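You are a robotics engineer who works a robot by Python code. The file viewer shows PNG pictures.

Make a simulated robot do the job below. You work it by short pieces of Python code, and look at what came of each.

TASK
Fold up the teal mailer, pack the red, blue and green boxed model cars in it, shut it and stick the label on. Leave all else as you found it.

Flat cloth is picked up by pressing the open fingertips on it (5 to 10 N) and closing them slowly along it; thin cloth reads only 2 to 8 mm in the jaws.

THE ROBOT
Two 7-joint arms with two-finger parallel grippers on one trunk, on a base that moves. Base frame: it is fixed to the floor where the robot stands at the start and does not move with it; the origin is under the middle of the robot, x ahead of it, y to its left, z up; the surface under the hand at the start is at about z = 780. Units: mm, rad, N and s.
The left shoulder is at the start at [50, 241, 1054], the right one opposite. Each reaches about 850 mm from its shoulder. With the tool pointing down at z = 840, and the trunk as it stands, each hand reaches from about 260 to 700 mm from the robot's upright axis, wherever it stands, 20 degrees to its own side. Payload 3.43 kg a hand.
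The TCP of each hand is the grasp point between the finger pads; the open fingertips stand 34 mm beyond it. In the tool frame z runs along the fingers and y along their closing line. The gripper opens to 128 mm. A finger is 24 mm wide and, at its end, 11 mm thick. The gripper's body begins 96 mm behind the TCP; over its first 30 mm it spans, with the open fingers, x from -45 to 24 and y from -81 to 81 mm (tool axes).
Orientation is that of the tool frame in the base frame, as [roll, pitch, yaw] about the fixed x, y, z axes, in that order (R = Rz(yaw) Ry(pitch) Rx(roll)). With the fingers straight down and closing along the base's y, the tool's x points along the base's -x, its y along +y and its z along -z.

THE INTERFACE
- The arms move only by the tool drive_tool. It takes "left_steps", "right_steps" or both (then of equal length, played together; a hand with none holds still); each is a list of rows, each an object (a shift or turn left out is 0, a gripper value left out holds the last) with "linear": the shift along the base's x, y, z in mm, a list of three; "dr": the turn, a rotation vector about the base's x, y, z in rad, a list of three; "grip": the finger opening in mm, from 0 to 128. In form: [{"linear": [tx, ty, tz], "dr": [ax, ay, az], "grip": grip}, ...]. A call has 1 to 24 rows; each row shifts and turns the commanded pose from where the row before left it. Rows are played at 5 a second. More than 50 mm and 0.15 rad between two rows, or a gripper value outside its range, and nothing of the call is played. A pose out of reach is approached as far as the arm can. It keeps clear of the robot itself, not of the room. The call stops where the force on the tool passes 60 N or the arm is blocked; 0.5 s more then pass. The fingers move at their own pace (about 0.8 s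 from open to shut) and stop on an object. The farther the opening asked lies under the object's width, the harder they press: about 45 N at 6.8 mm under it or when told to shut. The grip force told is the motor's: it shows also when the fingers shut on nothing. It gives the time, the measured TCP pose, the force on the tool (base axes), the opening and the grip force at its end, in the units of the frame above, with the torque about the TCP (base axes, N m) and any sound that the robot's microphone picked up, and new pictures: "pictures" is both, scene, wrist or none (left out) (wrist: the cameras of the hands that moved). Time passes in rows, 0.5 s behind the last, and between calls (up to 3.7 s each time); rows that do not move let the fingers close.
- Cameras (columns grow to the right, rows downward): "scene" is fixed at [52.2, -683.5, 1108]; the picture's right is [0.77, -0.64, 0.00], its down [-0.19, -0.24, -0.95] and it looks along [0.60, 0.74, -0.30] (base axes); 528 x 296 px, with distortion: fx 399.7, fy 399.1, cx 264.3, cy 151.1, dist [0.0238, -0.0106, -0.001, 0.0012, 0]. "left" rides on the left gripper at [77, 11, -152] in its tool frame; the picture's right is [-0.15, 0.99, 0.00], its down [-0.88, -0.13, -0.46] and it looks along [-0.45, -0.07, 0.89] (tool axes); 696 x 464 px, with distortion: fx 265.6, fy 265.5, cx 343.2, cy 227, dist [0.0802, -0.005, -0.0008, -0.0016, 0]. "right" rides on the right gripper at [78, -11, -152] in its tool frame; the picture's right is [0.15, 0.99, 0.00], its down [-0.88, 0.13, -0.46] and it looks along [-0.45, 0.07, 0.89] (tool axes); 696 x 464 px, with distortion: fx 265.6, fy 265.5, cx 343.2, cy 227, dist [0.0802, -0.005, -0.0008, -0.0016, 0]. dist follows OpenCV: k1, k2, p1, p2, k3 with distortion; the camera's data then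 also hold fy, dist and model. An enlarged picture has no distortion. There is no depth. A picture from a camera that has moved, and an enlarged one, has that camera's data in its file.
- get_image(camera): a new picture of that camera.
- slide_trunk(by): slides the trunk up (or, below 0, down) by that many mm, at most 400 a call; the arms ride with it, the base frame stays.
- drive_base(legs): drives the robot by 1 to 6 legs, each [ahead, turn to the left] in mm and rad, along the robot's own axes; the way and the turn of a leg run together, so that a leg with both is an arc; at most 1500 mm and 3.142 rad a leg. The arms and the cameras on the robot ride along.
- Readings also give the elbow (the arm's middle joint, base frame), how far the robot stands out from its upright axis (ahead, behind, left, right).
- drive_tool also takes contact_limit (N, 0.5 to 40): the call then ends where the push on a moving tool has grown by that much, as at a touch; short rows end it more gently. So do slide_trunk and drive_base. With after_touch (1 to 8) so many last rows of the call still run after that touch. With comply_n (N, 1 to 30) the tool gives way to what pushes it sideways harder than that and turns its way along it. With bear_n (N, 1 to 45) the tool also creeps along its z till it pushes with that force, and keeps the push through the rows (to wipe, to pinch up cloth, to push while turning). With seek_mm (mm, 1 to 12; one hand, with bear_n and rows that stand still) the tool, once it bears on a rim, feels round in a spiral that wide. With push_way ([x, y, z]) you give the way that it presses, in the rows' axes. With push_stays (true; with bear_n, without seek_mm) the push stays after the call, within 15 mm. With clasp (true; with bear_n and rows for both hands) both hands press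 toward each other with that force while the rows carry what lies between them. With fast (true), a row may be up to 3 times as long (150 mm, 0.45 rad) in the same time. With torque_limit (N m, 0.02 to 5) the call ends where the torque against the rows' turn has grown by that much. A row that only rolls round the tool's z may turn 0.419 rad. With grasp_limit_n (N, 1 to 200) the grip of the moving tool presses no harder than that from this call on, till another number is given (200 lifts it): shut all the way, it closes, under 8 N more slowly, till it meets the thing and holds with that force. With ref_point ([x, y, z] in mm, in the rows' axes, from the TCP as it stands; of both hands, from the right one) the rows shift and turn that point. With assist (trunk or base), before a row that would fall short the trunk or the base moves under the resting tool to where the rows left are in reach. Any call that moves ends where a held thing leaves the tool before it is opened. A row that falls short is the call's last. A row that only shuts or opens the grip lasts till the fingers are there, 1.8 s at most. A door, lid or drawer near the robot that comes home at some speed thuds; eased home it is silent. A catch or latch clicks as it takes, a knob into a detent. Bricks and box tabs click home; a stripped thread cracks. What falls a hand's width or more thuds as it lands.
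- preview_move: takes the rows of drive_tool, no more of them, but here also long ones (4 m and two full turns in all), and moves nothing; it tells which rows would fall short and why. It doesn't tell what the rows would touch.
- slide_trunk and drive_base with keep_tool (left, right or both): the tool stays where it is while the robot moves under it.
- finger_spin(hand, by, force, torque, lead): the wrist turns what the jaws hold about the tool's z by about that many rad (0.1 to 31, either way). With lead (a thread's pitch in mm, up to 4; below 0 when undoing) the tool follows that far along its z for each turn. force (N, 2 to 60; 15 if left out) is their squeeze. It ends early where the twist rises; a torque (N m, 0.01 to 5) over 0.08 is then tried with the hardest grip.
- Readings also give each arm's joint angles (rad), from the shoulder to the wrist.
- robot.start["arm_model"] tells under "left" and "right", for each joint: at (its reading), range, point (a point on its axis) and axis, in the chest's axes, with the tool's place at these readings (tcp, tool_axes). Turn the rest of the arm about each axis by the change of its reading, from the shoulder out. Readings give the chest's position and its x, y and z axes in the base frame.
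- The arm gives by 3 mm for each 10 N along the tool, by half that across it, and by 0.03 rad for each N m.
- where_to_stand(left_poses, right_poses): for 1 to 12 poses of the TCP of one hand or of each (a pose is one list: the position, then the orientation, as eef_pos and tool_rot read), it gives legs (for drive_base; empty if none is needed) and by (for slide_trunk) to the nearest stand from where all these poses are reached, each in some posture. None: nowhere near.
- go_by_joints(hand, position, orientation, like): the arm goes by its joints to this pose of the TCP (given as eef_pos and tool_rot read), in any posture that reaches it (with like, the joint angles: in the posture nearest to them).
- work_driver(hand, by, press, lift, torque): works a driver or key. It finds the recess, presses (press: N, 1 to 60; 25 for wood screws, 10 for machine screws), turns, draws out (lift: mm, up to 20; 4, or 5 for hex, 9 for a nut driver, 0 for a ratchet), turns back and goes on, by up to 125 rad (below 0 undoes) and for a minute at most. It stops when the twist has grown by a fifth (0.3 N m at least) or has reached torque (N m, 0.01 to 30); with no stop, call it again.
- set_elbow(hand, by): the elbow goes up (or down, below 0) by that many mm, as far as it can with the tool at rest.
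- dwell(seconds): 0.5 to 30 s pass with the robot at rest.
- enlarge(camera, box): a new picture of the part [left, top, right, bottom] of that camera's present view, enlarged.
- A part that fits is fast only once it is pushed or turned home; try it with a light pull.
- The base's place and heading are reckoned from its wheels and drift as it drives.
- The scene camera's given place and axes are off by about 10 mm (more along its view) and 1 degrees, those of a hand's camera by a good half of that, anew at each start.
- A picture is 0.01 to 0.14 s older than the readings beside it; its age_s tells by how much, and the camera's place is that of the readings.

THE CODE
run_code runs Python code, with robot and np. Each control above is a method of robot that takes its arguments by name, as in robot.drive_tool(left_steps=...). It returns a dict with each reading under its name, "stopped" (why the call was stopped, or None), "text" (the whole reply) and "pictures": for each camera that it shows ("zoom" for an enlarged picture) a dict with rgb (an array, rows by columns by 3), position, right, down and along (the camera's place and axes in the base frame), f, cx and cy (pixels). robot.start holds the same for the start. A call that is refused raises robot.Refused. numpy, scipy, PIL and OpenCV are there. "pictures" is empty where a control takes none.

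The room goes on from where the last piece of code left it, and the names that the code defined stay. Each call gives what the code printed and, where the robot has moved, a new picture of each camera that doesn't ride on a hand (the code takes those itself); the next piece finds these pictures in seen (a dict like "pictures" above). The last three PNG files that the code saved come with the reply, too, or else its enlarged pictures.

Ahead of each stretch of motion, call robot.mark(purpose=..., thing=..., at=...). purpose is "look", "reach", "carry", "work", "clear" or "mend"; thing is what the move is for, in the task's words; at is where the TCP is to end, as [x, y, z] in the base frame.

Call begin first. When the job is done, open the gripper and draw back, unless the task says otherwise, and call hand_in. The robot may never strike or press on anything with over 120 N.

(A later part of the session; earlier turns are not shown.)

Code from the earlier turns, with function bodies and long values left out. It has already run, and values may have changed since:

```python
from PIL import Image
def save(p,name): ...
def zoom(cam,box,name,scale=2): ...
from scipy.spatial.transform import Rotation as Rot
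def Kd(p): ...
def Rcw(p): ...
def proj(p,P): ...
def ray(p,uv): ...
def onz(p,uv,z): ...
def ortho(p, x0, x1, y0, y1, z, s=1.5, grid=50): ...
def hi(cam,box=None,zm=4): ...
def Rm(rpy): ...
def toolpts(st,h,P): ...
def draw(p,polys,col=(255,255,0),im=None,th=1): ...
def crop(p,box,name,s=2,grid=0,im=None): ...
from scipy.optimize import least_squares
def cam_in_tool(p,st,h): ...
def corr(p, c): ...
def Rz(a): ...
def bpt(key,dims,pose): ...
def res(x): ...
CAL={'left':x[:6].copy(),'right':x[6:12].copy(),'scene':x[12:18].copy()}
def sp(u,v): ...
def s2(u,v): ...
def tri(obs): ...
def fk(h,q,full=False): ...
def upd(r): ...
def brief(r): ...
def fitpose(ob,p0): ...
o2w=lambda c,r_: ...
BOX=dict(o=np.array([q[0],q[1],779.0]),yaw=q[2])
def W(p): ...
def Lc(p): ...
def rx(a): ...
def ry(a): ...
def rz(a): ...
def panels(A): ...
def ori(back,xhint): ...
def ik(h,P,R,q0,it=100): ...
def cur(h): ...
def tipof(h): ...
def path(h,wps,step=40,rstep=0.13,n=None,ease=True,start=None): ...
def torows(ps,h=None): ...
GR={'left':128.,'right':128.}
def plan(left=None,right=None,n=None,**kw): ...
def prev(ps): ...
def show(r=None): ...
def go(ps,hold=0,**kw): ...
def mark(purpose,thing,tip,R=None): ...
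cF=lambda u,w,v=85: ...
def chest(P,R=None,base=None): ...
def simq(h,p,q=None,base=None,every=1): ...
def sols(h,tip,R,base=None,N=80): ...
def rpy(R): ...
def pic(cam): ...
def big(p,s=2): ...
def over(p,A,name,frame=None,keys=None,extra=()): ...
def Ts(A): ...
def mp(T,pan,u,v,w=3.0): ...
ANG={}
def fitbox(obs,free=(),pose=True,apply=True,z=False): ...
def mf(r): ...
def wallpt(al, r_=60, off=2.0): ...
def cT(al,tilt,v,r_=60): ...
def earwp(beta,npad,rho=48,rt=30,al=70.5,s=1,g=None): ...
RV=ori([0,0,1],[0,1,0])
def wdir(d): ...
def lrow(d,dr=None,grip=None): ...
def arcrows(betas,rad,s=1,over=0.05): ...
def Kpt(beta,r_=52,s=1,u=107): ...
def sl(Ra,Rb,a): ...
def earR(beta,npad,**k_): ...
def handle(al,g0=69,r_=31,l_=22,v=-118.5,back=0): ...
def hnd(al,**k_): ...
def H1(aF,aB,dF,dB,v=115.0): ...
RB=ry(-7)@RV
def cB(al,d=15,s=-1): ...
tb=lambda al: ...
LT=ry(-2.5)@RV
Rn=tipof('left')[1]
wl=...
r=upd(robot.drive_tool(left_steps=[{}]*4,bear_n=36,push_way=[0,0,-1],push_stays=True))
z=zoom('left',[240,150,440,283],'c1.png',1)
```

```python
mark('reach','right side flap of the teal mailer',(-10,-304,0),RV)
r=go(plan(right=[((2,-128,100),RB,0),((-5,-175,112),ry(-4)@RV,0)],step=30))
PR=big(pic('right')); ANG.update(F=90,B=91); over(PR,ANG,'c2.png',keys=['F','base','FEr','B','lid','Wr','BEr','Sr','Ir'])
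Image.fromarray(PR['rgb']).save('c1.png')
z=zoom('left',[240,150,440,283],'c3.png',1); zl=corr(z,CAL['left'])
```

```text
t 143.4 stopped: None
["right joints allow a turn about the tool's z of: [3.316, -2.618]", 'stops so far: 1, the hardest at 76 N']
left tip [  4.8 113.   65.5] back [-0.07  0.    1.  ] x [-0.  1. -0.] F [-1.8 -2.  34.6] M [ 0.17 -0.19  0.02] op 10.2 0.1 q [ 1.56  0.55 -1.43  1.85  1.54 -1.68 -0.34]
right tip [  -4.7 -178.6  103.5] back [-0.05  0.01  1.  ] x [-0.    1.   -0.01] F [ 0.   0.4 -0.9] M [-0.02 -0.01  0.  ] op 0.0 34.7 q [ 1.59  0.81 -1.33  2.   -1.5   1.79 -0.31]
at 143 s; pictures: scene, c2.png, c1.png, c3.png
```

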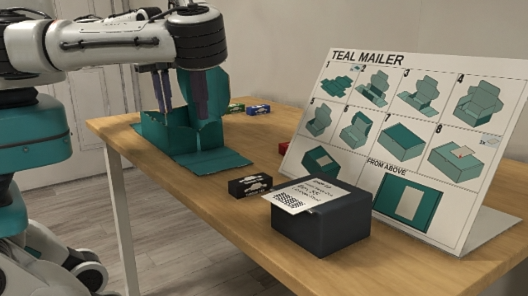

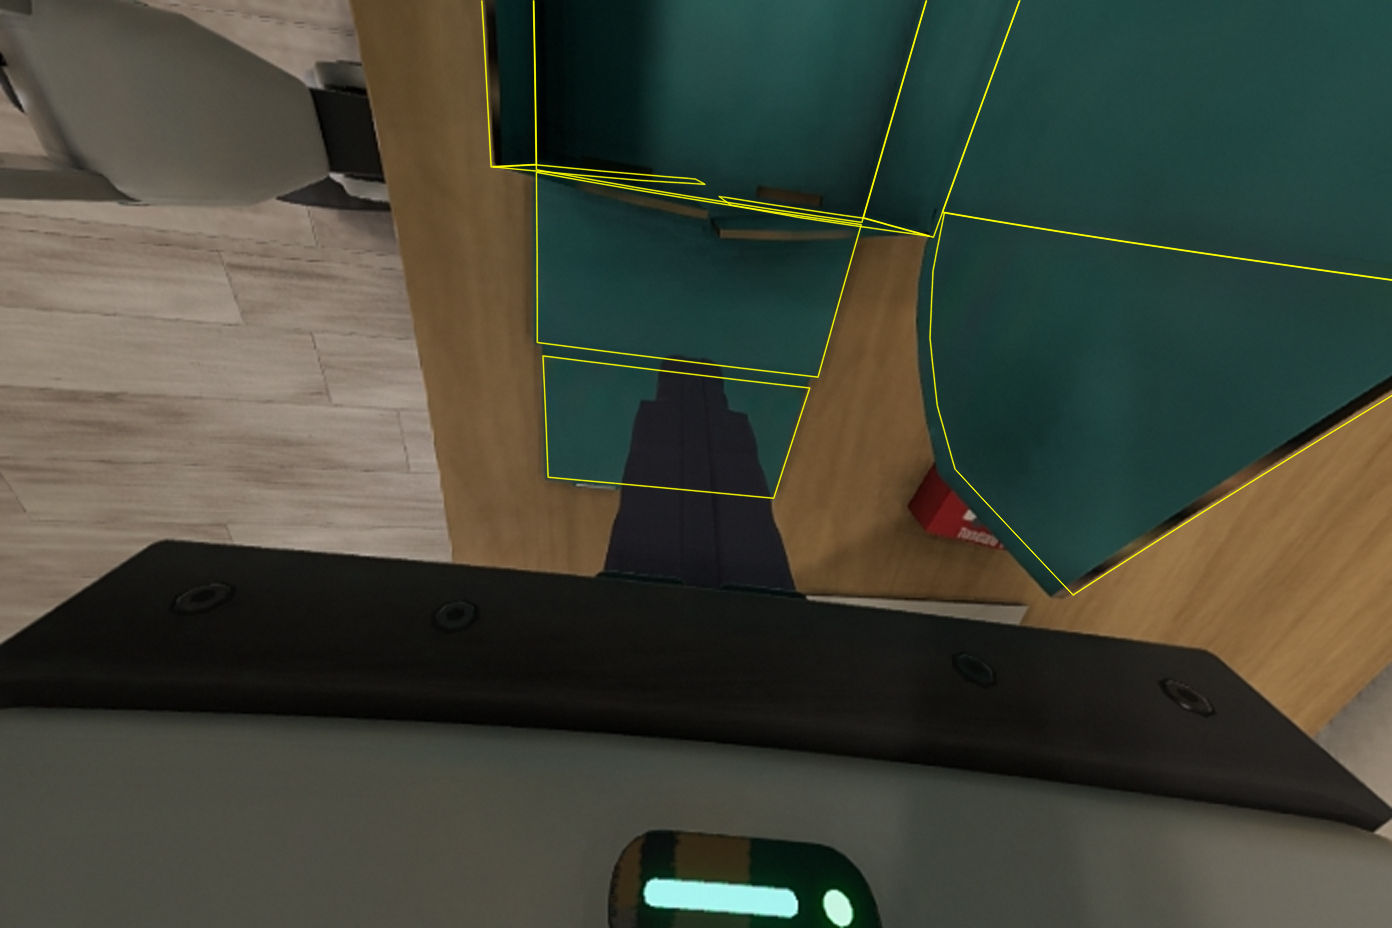

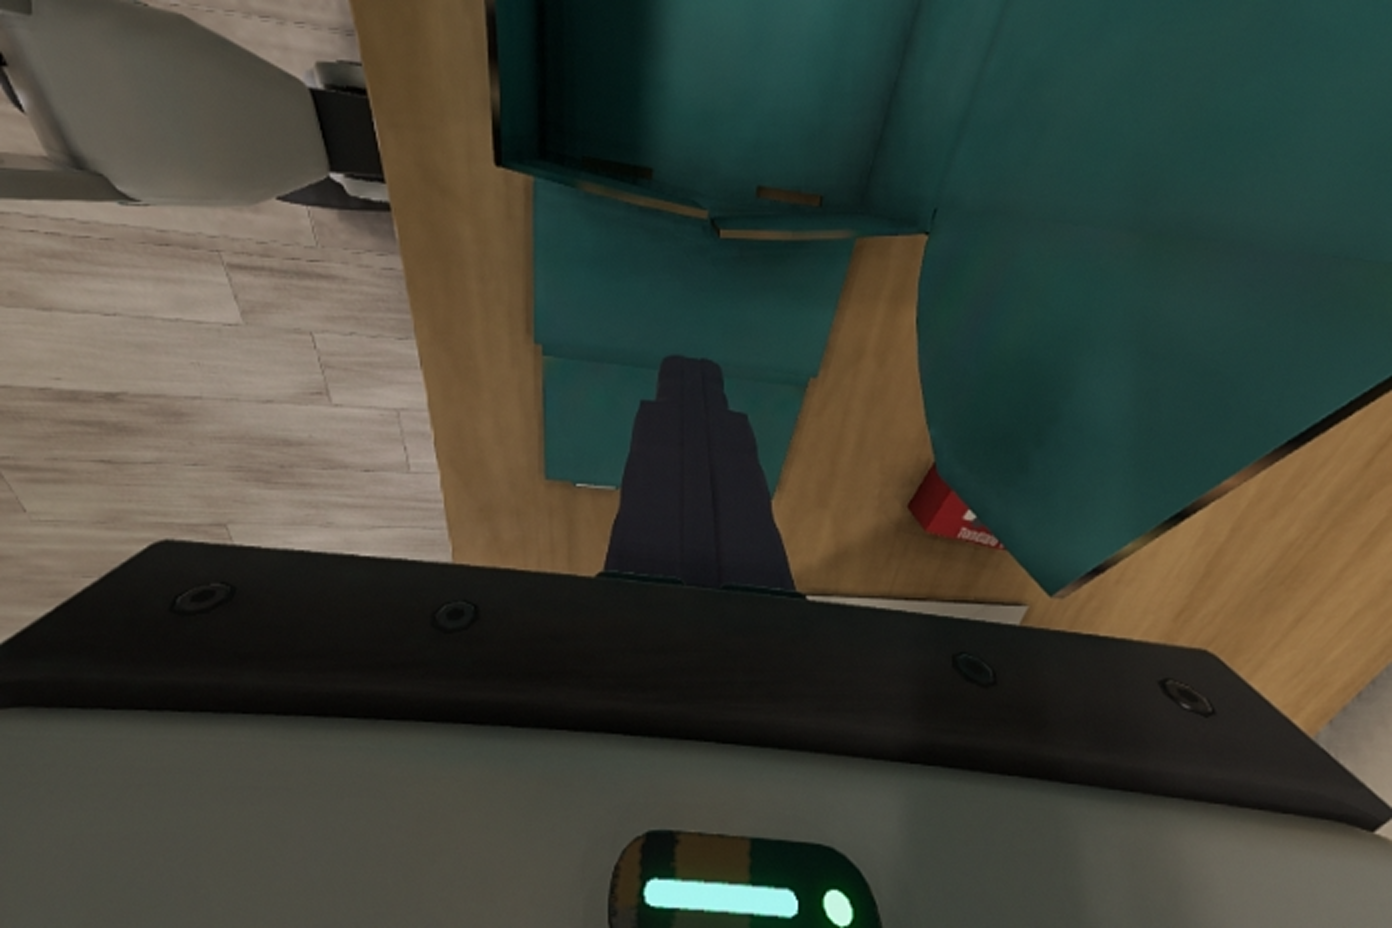

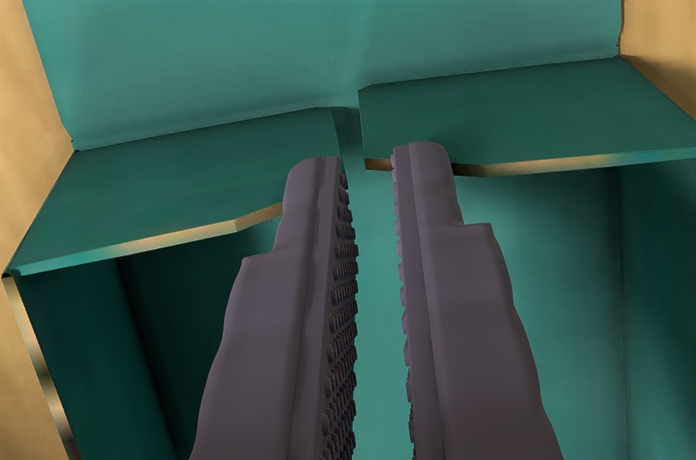

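```python
ANG.update(F=92,B=92)
fitbox([(PR,('base',-24.8,-114.3),(652,174)),(PR,('base',24.8,-114.3),(757,191)),(PR,('base',56.4,-114.3),(822,201)),(PR,('Sr',-78,-200.6),(534,343)),(PR,('Sr',78,-200.6),(816,378)),(PR,('Ir',-71,-283.5),(545,480)),
 (PR,('FEr',-138,-190,1.5),(708,215)),(PR,('BEr',138,-190,1.5),(718,234)),(PR,('F',-155,-118,1.5),(497,165)),(PR,('B',156.5,-118,3),(930,233)),
 (zl,('base',78.5,119.7),(620,56)),(zl,('base',-78.5,119.7),(75,150)),(zl,('BEl',138,190,1.5),(365,164)),(zl,('BEl',150,166,1.5),(485,171)),(zl,('FEl',-150,166,1.5),(236,226))],free=['F','B','FEr','BEr','FEl','BEl'])
show()
T=Ts(ANG)
for n_,a in (('FEr',(-138,-190)),('BEr',(138,-190)),('FEl',(-138,190)),('BEl',(138,190))): print(n_,mp(T,n_,*a,1.5).round(1))
```

```text
shift [-0.6  0.4  0. ] dyaw deg -0.12 {'F': np.float64(92.7), 'B': np.float64(92.0), 'FEr': np.float64(85.9), 'BEr': np.float64(81.3), 'FEl': np.float64(93.6), 'BEl': np.float64(89.1)} res mm [0.3 0.6 0.6 0.2 0.2 1.8 1.5 2.1 1.  2.9 2.8 3.7 0.8 0.4 0.5]
left tip [  5.1 112.6  65.5] back [-0.07  0.    1.  ] x [-0.  1. -0.] F [-1.8 -2.  34.6] M [ 0.17 -0.19  0.02] op 10.2 0.1 q [ 1.56  0.55 -1.43  1.85  1.54 -1.68 -0.34]
right tip [  -3.7 -179.   103.5] back [-0.05  0.01  1.  ] x [-0.    1.   -0.01] F [ 0.   0.4 -0.9] M [-0.02 -0.01  0.  ] op 0.0 34.7 q [ 1.59  0.81 -1.33  2.   -1.5   1.79 -0.31]
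FEr [  -3.5 -123.2   58.1]
BEr [   4.8 -128.8   59. ]
FEl [ -3.4 113.5  58.1]
BEl [  4.  119.1  59. ]
at 143 s; pictures: none, as the robot has not moved
```

```python
R6=ry(-6)@RV
mark('mend','right ears of the teal mailer',(1,-131,40),R6)
r=go(plan(right=[((-1,-160,62),R6,0),((1,-147,40),R6,0)],step=25))
r=go(plan(right=[((1,-130.5,40),R6,0)],n=5,ease=False),hold=2); mf(r)
z=zoom('right',[240,110,440,243],'c1.png',2); zr=big(corr(z,CAL['right']))
over(zr,dict(ANG,FEr=90,BEr=90),'c1.png',keys=['base','FEr','BEr'])
```

```text
t 144.6 stopped: None
["right joints allow a turn about the tool's z of: [3.316, -2.793]", 'stops so far: 1, the hardest at 76 N']
left tip [  5.1 112.6  65.5] back [-0.07  0.    1.  ] x [-0.  1. -0.] F [-1.2 -0.6 34.7] M [ 0.14 -0.16  0.05] op 10.2 0.0 q [ 1.56  0.55 -1.43  1.85  1.54 -1.68 -0.34]
right tip [   0.4 -144.8   39.9] back [-0.1  0.   1. ] x [ 0.01  1.   -0.  ] F [-0.3 -0.5  0. ] M [ 0.01 -0.04 -0.03] op 0.0 35.2 q [ 1.48  0.74 -1.41  2.04 -1.69  1.67 -0.21]
t 146.2 stopped: None
["right joints allow a turn about the tool's z of: [3.142, -2.793]", 'stops so far: 1, the hardest at 76 N']
left tip [  5.1 112.7  65.5] back [-0.07  0.    1.  ] x [-0.  1. -0.] F [-2.  -1.3 35.4] M [ 0.15 -0.16  0.04] op 10.2 0.1 q [ 1.56  0.55 -1.43  1.85  1.54 -1.68 -0.34]
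right tip [   1.4 -131.    38.9] back [-0.11 -0.    0.99] x [-0.01  1.    0.  ] F [0.6 0.3 0.4] M [ 0.01 -0.03  0.01] op 0.0 35.3 q [ 1.48  0.7  -1.42  2.03 -1.7   1.67 -0.19]
{'left': array([-1.24, -1.32, 34.43]), 'right': array([ 0.  , -1.11,  0.16])}
at 146 s; pictures: scene, c1.png
```

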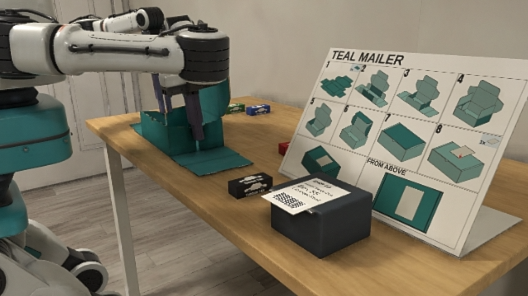

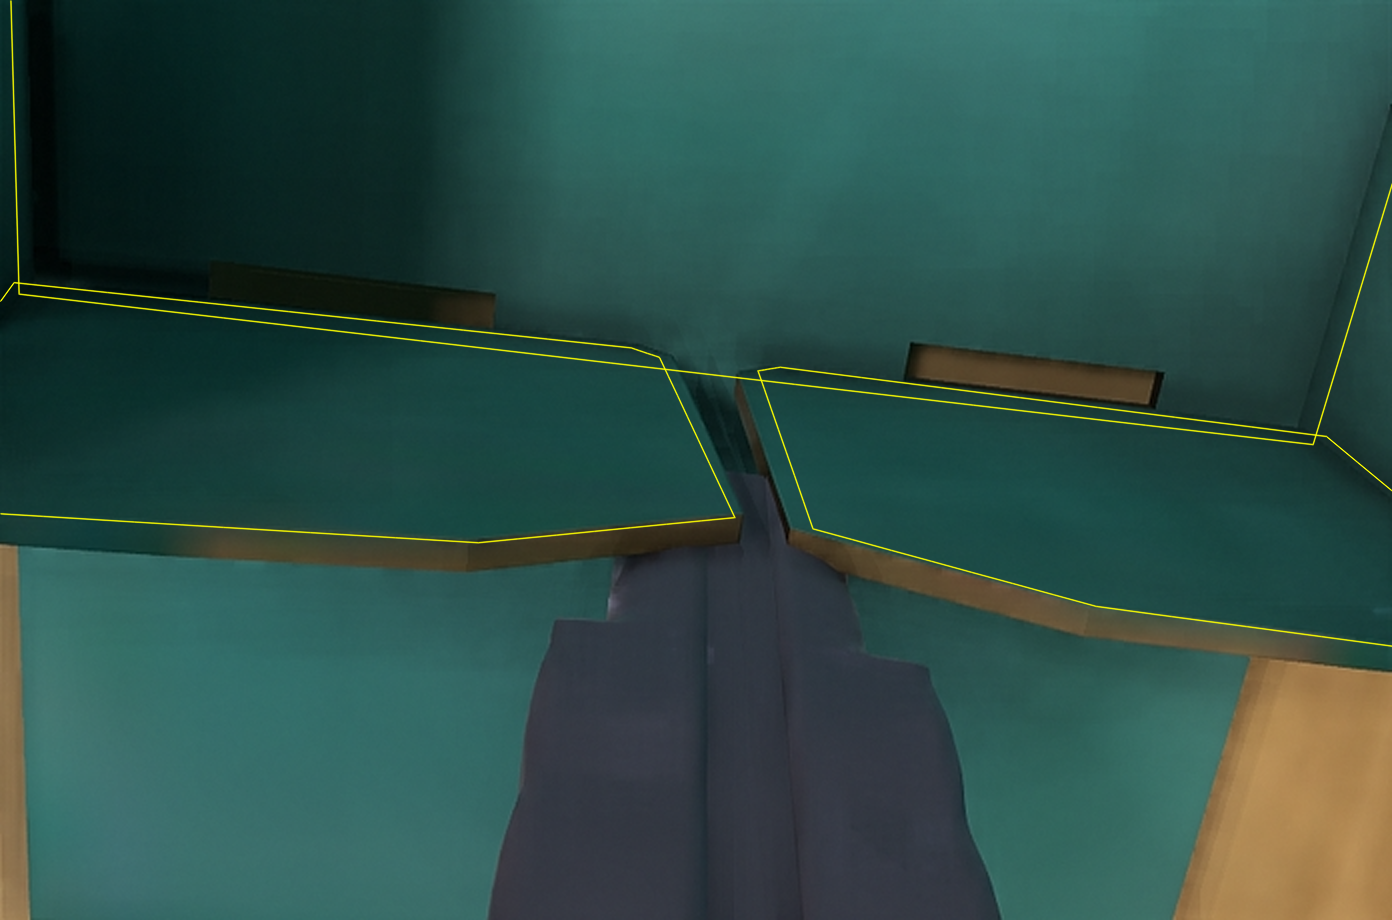

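```python
ANG.update(FEr=91,BEr=90)
mark('reach','right side flap of the teal mailer',(-7,-296,0),RV)
r=go(plan(right=[((1,-129.5,39),R6,0)],n=1,ease=False))
r=go(plan(right=[((-1,-190,42),ry(-4)@RV,0),((-6,-280,30),RV,0),((-7,-302,8),RV,0)],step=35))
r=upd(robot.drive_tool(right_steps=[lrow([0,0,-2])]*7,contact_limit=2.5)); show(r)
PR=big(pic('right')); over(PR,ANG,'c2.png',keys=['Sr','Ir'])
z=zoom('left',[240,150,440,283],'c3.png',1)
```

```text
t 146.8 stopped: None
["right joints allow a turn about the tool's z of: [3.142, -2.793]", 'stops so far: 1, the hardest at 76 N']
left tip [  5.1 112.7  65.5] back [-0.07  0.    1.  ] x [-0.  1. -0.] F [-1.8 -0.4 34.8] M [ 0.15 -0.19  0.01] op 10.3 0.1 q [ 1.56  0.55 -1.43  1.85  1.54 -1.68 -0.34]
right tip [   1.5 -130.1   40.2] back [-0.11  0.    0.99] x [-0.  1. -0.] F [ 0.5 -1.   0.2] M [-0.01  0.06 -0.01] op 0.0 34.8 q [ 1.48  0.69 -1.42  2.02 -1.7   1.67 -0.19]
t 148.5 stopped: None
["right joints allow a turn about the tool's z of: [3.665, -2.269]", 'stops so far: 1, the hardest at 76 N']
left tip [  5.1 112.6  65.5] back [-0.07  0.    1.  ] x [-0.01  1.   -0.  ] F [-2.3 -0.7 35.8] M [ 0.1  -0.1   0.03] op 10.3 0.0 q [ 1.56  0.55 -1.43  1.85  1.54 -1.68 -0.34]
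right tip [  -5.9 -301.3    7.3] back [ 0. -0.  1.] x [0. 1. 0.] F [-0.6  0.4  0.3] M [0.02 0.02 0.  ] op 0.0 35.0 q [ 1.39  1.18 -1.41  2.02 -1.63  1.6  -0.66]
t 150.1 stopped: stopped in row 5 (right hand): the force on the tool changed by as much as was asked; the commanded pose now lies on the row's line, as far along as the tool got
["right joints allow a turn about the tool's z of: [3.665, -2.269]", 'stops so far: 1, the hardest at 76 N', "stopped in row 5 (right hand): the force on the tool changed by as much as was asked; the commanded pose now lies on the row's line, as far along as the tool got"]
left tip [  5.1 112.6  65.5] back [-0.07  0.    1.  ] x [-0.01  1.   -0.  ] F [-1.5 -1.2 34.7] M [ 0.15 -0.14  0.05] op 10.3 0.1 q [ 1.56  0.55 -1.43  1.85  1.54 -1.68 -0.34]
right tip [  -8.2 -300.8   -1.5] back [0. 0. 1.] x [ 0.  1. -0.] F [-0.1  0.7  0.5] M [-0.02 -0.02 -0.01] op 0.0 34.6 q [ 1.38  1.18 -1.42  2.02 -1.65  1.58 -0.66]
at 150 s; pictures: scene, c2.png, c3.png
```

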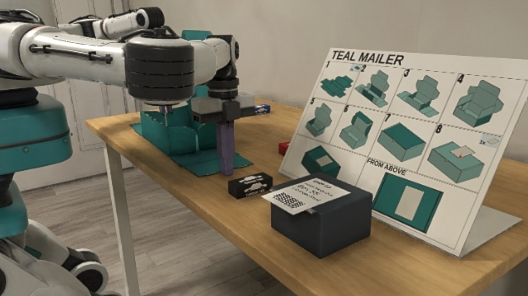

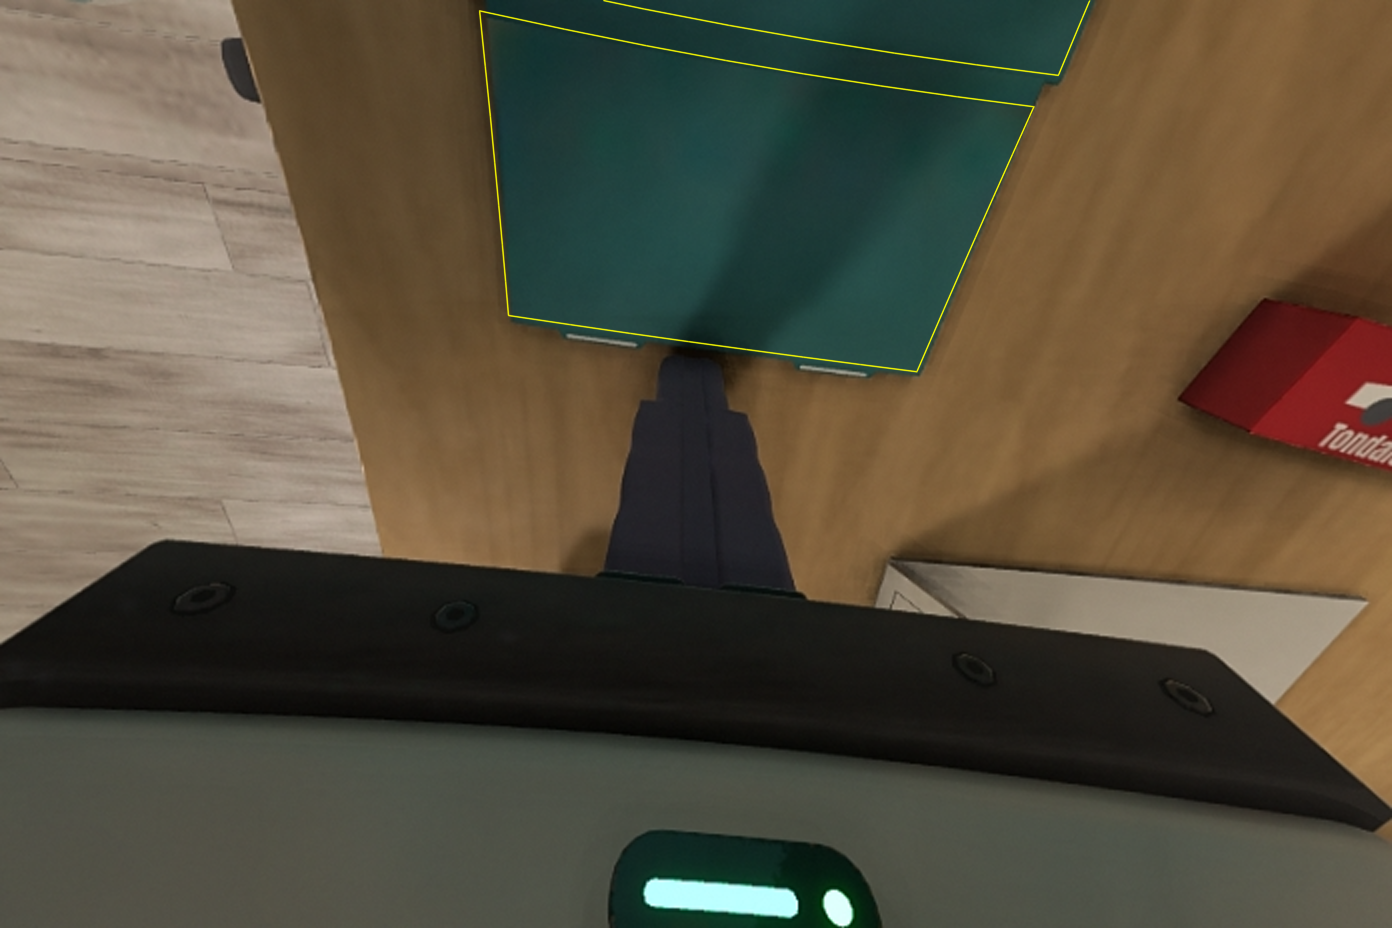

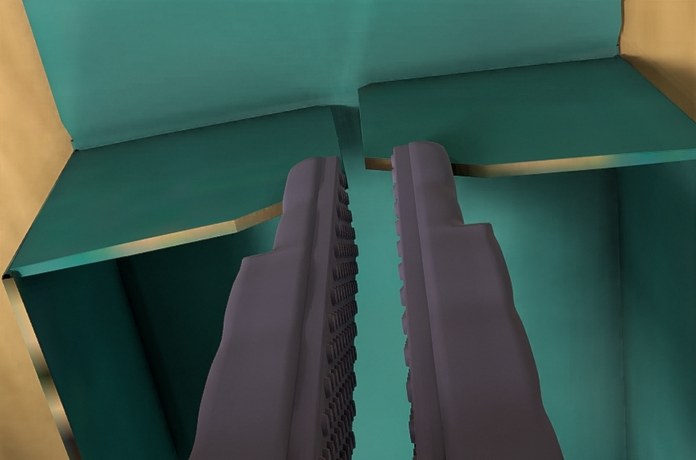

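```python
mark('work','right side wall of the teal mailer',(-8,-135,140),RV)
r=upd(robot.drive_tool(right_steps=[lrow([0,2,0]),lrow([0,1.5,0]),{},{},{},{}],bear_n=6.5,push_way=wdir([0,1,0]))); show(r); mf(r)
F=np.array(r['right_mean force'])@Rz(BOX['yaw'])
if F[1]<-4.5 and F[2]<3:
    r=upd(robot.drive_tool(right_steps=arcrows([0,1.1,2.8,5,7.7,10.7,14,17,20],163,s=-1,over=0.04),bear_n=6.5,push_way=wdir([0,1,0]))); show(r)
z2=zoom('scene',[110,90,280,185],'c2.png',2)
z=zoom('left',[240,150,440,283],'c3.png',1)
```

```text
t 151.4 stopped: None
["right joints allow a turn about the tool's z of: [3.665, -2.269]", 'stops so far: 1, the hardest at 76 N']
left tip [  5.1 112.7  65.5] back [-0.07  0.    1.  ] x [-0.01  1.   -0.  ] F [-1.1 -0.9 35.5] M [ 0.15 -0.17  0.03] op 10.3 0.1 q [ 1.56  0.55 -1.43  1.85  1.54 -1.68 -0.34]
right tip [  -7.7 -296.7    0.1] back [0.   0.01 1.  ] x [ 0.    1.   -0.01] F [-0.7 -6.7  1.4] M [-0.21 -0.    0.05] op 0.0 35.1 q [ 1.38  1.16 -1.42  2.02 -1.66  1.6  -0.64]
{'left': array([-1.57, -0.37, 34.73]), 'right': array([-0.44, -7.53,  1.24])}
t 153.4 stopped: None
["right joints allow a turn about the tool's z of: [3.491, -2.269]", 'stops so far: 1, the hardest at 76 N']
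left tip [  5.2 112.9  65.5] back [-0.07  0.    1.  ] x [-0.01  1.   -0.  ] F [-0.8 -0.7 34.5] M [ 0.15 -0.17  0.07] op 10.3 0.0 q [ 1.56  0.55 -1.43  1.85  1.54 -1.68 -0.34]
right tip [  -7.1 -284.8   55.1] back [0. 0. 1.] x [ 0.  1. -0.] F [ 0.1 -2.4 -1. ] M [-0.08 -0.   -0.04] op 0.0 34.7 q [ 1.47  1.13 -1.34  2.02 -1.55  1.72 -0.6 ]
at 153 s; pictures: scene, c2.png, c3.png
```

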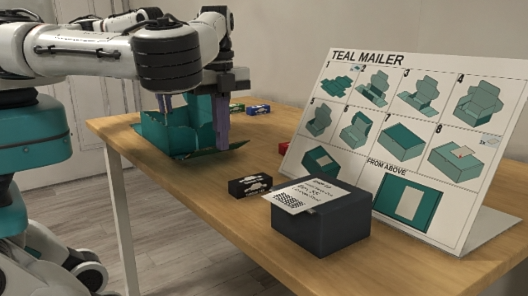

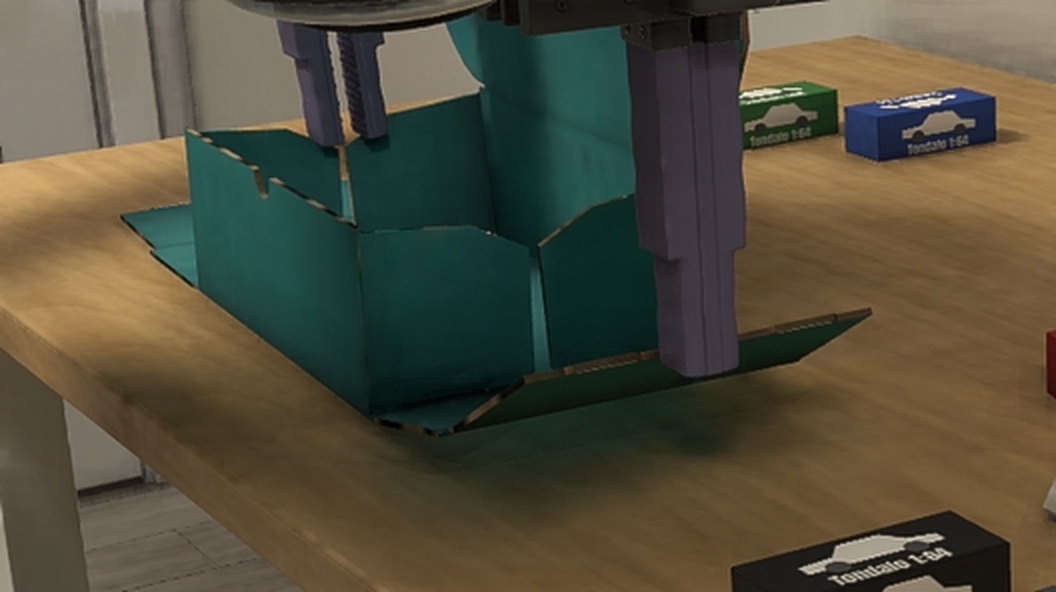

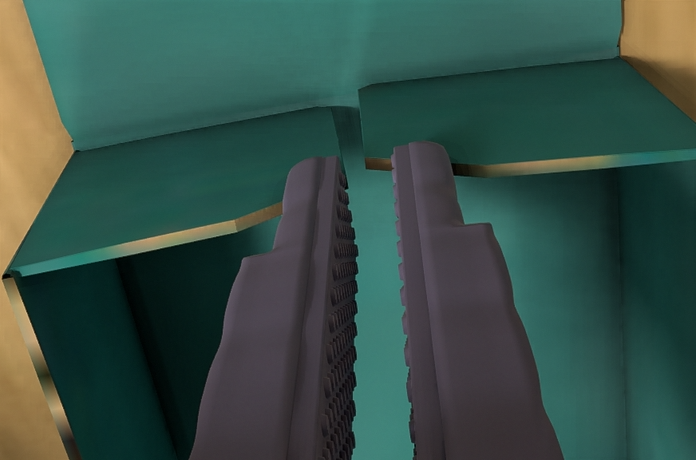

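```python
def Cpt(be,ka,ell,c='r',u=-7):
    s=-1 if c=='r' else 1
    T=Ts({'S'+c:be,'T'+c:ka/2,'I'+c:ka/2}); return mp(T,'I'+c,u,s*(207+ell),0.0)
def Ktip(be,ka,ell,drop=0,c='r',u=-7):
    s=-1 if c=='r' else 1
    return Cpt(be,ka,ell,c,u)+[0,s*12,-drop]
print(Ktip(12,18,77.5,2))
wp=[(Ktip(17,33,77.5,2.5),RV),(Ktip(21,48,77.5,4),RV),(Ktip(26,60,77.5,13),ry(-2)@RV),(Ktip(33,68,60),ry(-3)@RV),(Ktip(44,76,58),ry(-3)@RV),(Ktip(54,80,57),ry(-3)@RV)]
print([w_[0].round(0) for w_ in wp])
r=go(plan(right=wp,step=12),hold=2); mf(r)
z2=zoom('scene',[110,70,280,165],'c2.png',2)
PR=big(pic('right')); over(PR,dict(ANG,Sr=54,Tr=40,Ir=40),'c1.png',keys=['Sr','Ir','Tr','base','Wr'])
```

```text
[  -7.    -284.676   55.885]
[array([  -7., -265.,   84.]), array([  -7., -241.,  103.]), array([  -7., -215.,  106.]), array([  -7., -192.,  110.]), array([  -7., -163.,  114.]), array([  -7., -140.,  114.])]
t 158.3 stopped: None
["right joints allow a turn about the tool's z of: [3.142, -2.793]", 'stops so far: 1, the hardest at 76 N']
left tip [  2.7 117.2  34.8] back [-0.04 -0.    1.  ] x [-0.  1.  0.] F [-0.1  0.8  0.2] M [-0.04  0.    0.01] op 13.1 0.1 q [ 1.52  0.55 -1.46  1.85  1.5  -1.65 -0.35]
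right tip [  -7.9 -139.7  115.4] back [-0.05 -0.01  1.  ] x [-0.  1.  0.] F [-0.   0.9  0. ] M [-0.01  0.02  0.03] op 0.0 34.5 q [ 1.67  0.71 -1.38  1.98 -1.44  1.76 -0.22]
{'left': array([0.58, 1.02, 4.66]), 'right': array([-0.4 , -2.4 ,  0.32])}
at 158 s; pictures: scene, c2.png, c1.png
```

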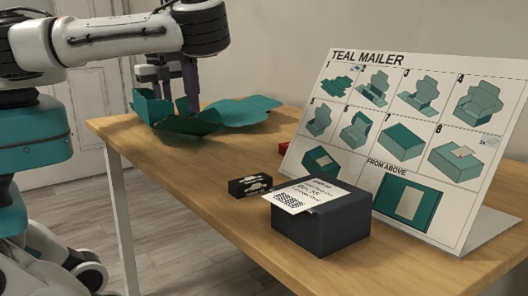

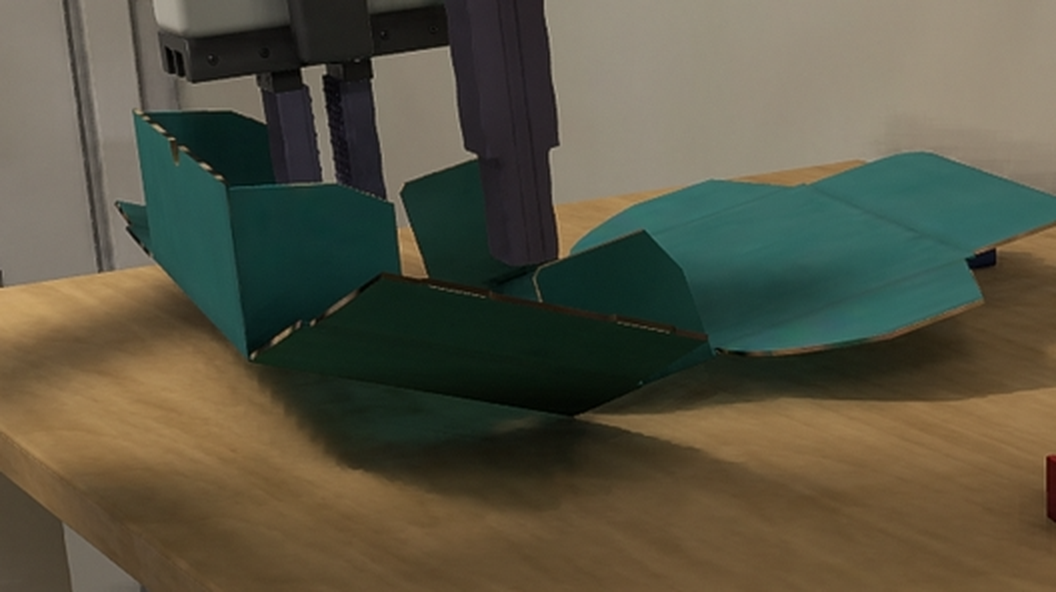

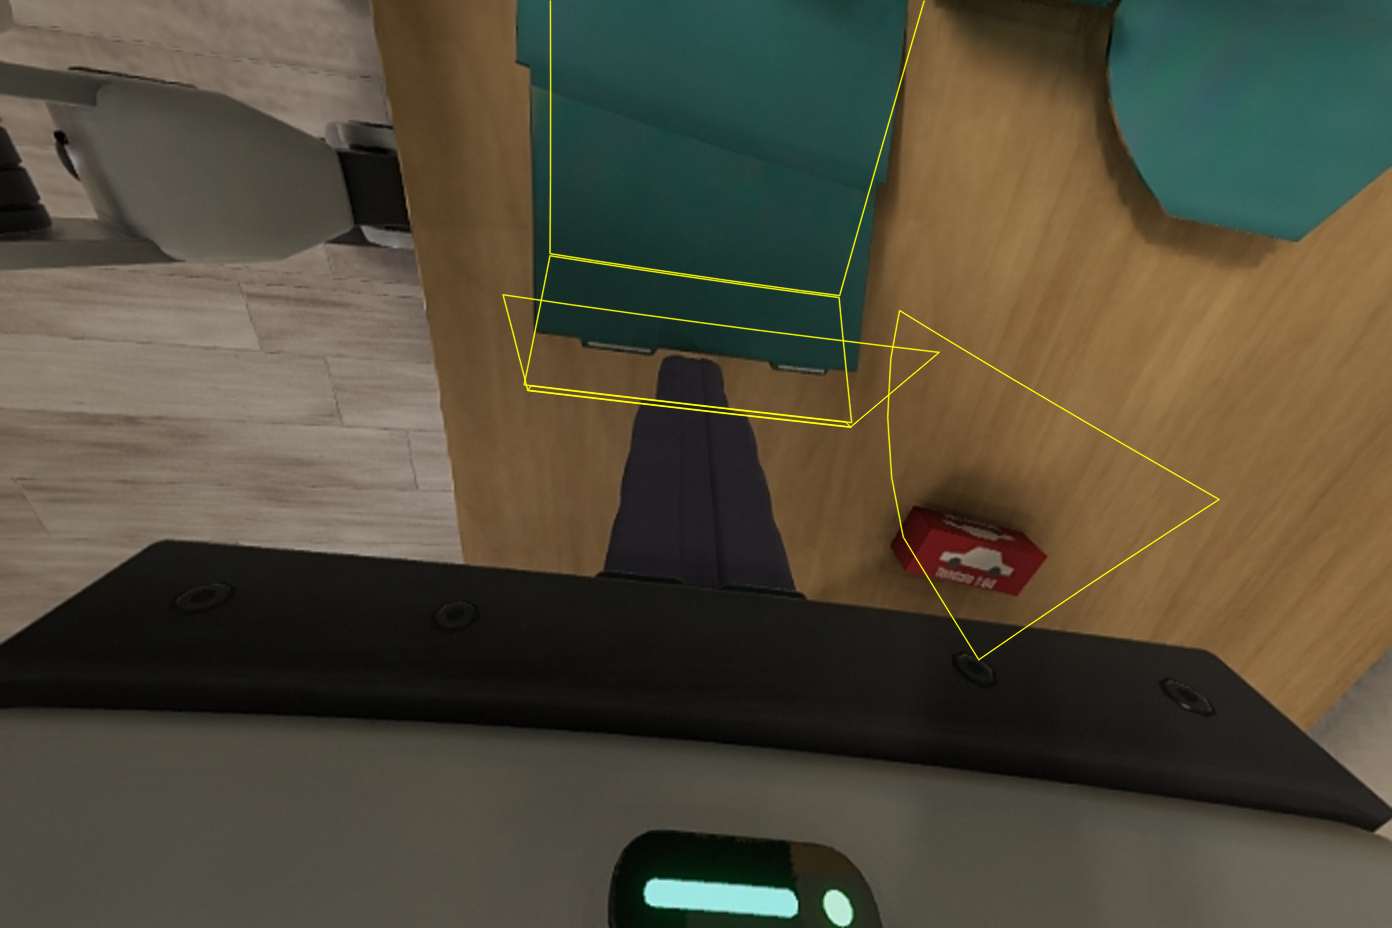

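```python
r=upd(robot.dwell(seconds=1.0)); show(r)
z2=zoom('scene',[95,70,315,193],'c1.png',2)
PR=big(pic('right')); Image.fromarray(PR['rgb']).save('c2.png')
PL=big(pic('left')); Image.fromarray(PL['rgb']).save('c3.png')
```

```text
t 159.3 stopped: None
['stops so far: 1, the hardest at 76 N']
left tip [  2.7 117.3  34.7] back [-0.04 -0.    1.  ] x [-0.  1.  0.] F [ 0.3 -0.1  1.2] M [0.01 0.   0.05] op 13.1 0.1 q [ 1.52  0.55 -1.46  1.85  1.5  -1.65 -0.35]
right tip [  -7.9 -139.7  115.2] back [-0.05 -0.01  1.  ] x [-0.  1.  0.] F [-0.2 -0.2  0.1] M [ 0.   -0.02  0.  ] op 0.0 34.9 q [ 1.67  0.71 -1.38  1.98 -1.44  1.76 -0.22]
at 159 s; pictures: scene, c1.png, c2.png, c3.png
```

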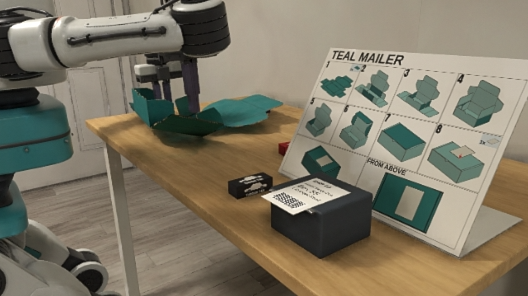

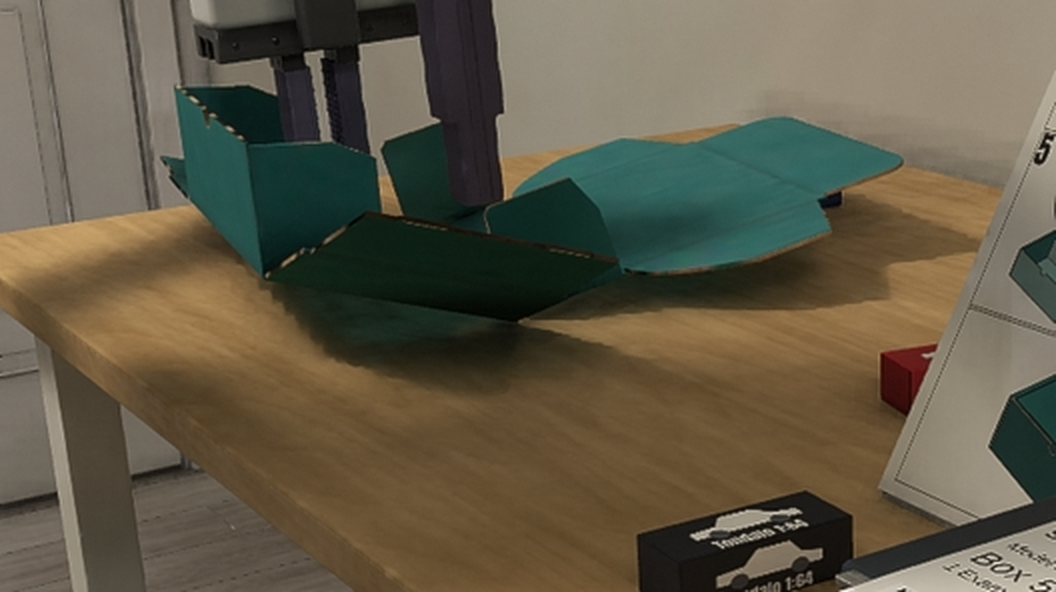

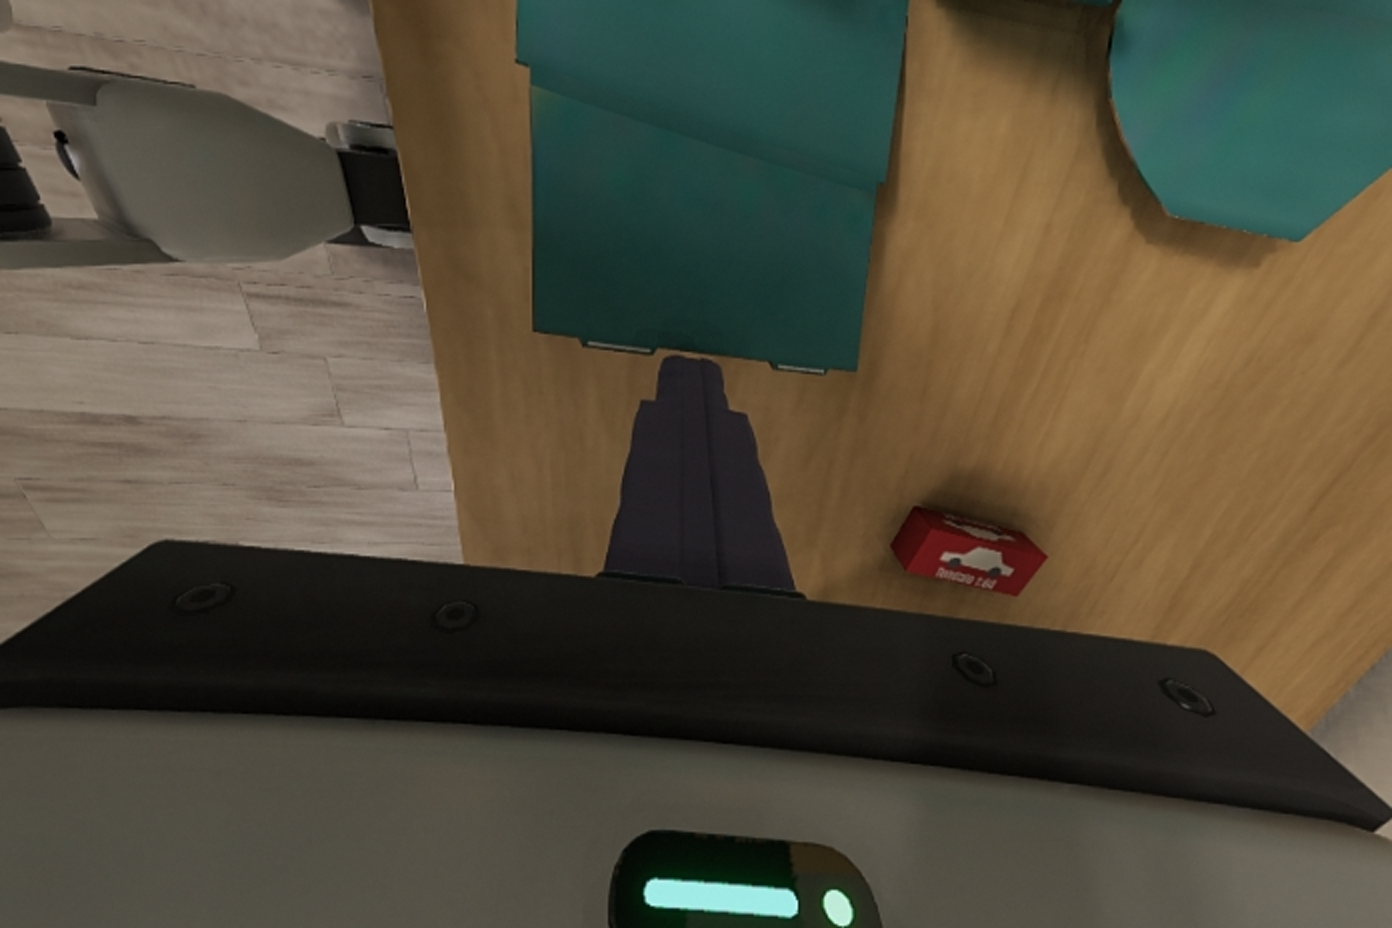

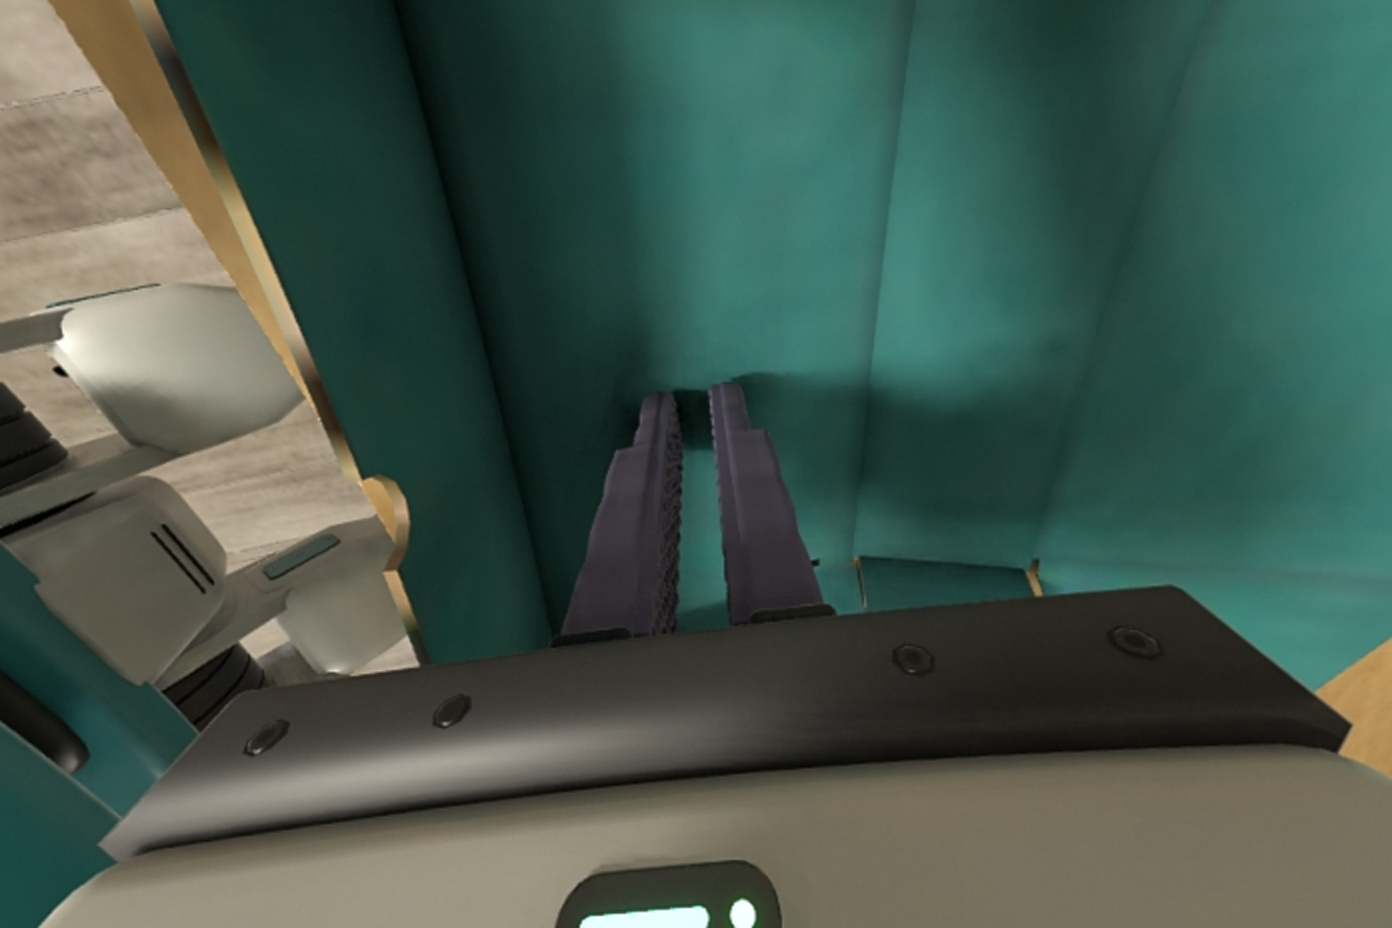

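```python
def fit6(obs,free,x0=(0,0,0,0,0,0)):
    def un(y):
        A=dict(ANG); A.update(zip(free,y[6:])); R=Rot.from_rotvec(np.radians(y[3:6])).as_matrix(); return A,R,y[:3]
    def f(y):
        A,R,t=un(y); T=Ts(A); r=[]
        for p,m,uv in obs:
            P=W(R@(mp(T,*m)-[78,0,0])+[78,0,0]+t); r+=list((proj(p,P)[0]-uv)*np.linalg.norm(P-p['position'])/p['f'])
        return np.r_[r,y[2]*0.3,y[3]*0.3]
    s=least_squares(f,np.r_[x0,[ANG.get(k_,0) for k_ in free]].astype(float),loss='soft_l1'); A,R,t=un(s.x)
    print(s.x[:6].round(1),{k_:round(A[k_],1) for k_ in free},np.abs(s.fun[:-2]).reshape(-1,2).max(1).round(1)); return A,R,t
ANG.update(F=72,B=35,Sr=10,Tr=15,Ir=15,lid=-3)
A,Rb,tb_=fit6([(PL,('base',78.5,-119.7),(858,558)),(PL,('lid',157,-114),(1035,562)),(PL,('base',56.4,-114.3),(817,562)),(PL,('F',-155,11,1.5),(365,482)),(PL,('F',-155,-11,1.5),(392,572)),
 (PR,('Sr',-78,-200.6),(517,62)),(PR,('Sr',78,-200.6),(886,183)),(PR,('Ir',-71,-283.5),(533,331)),(PR,('Ir',71,-283.5),(857,372)),(PR,('Wr',275,-178),(1297,240)),(PR,('Wr',222,-177),(1168,215))],['F','B','Sr','Tr','lid'],(0,110,0,0,20,0))
fr=lambda P:W((P-[78,0,0])@Rb.T+[78,0,0]+tb_)
over(PL,A,'c3.png',frame=fr,keys=['base','F','B','lid','BEr'])
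```

```text
[  3.  127.    2.3   1.7  17.2  -5.4] {'F': np.float64(73.3), 'B': np.float64(29.0), 'Sr': np.float64(24.6), 'Tr': np.float64(-11.2), 'lid': np.float64(0.7)} [0.6 1.8 1.5 1.  1.  0.1 0.2 0.2 0.3 1.  2.2]
at 159 s; pictures: c3.png
```

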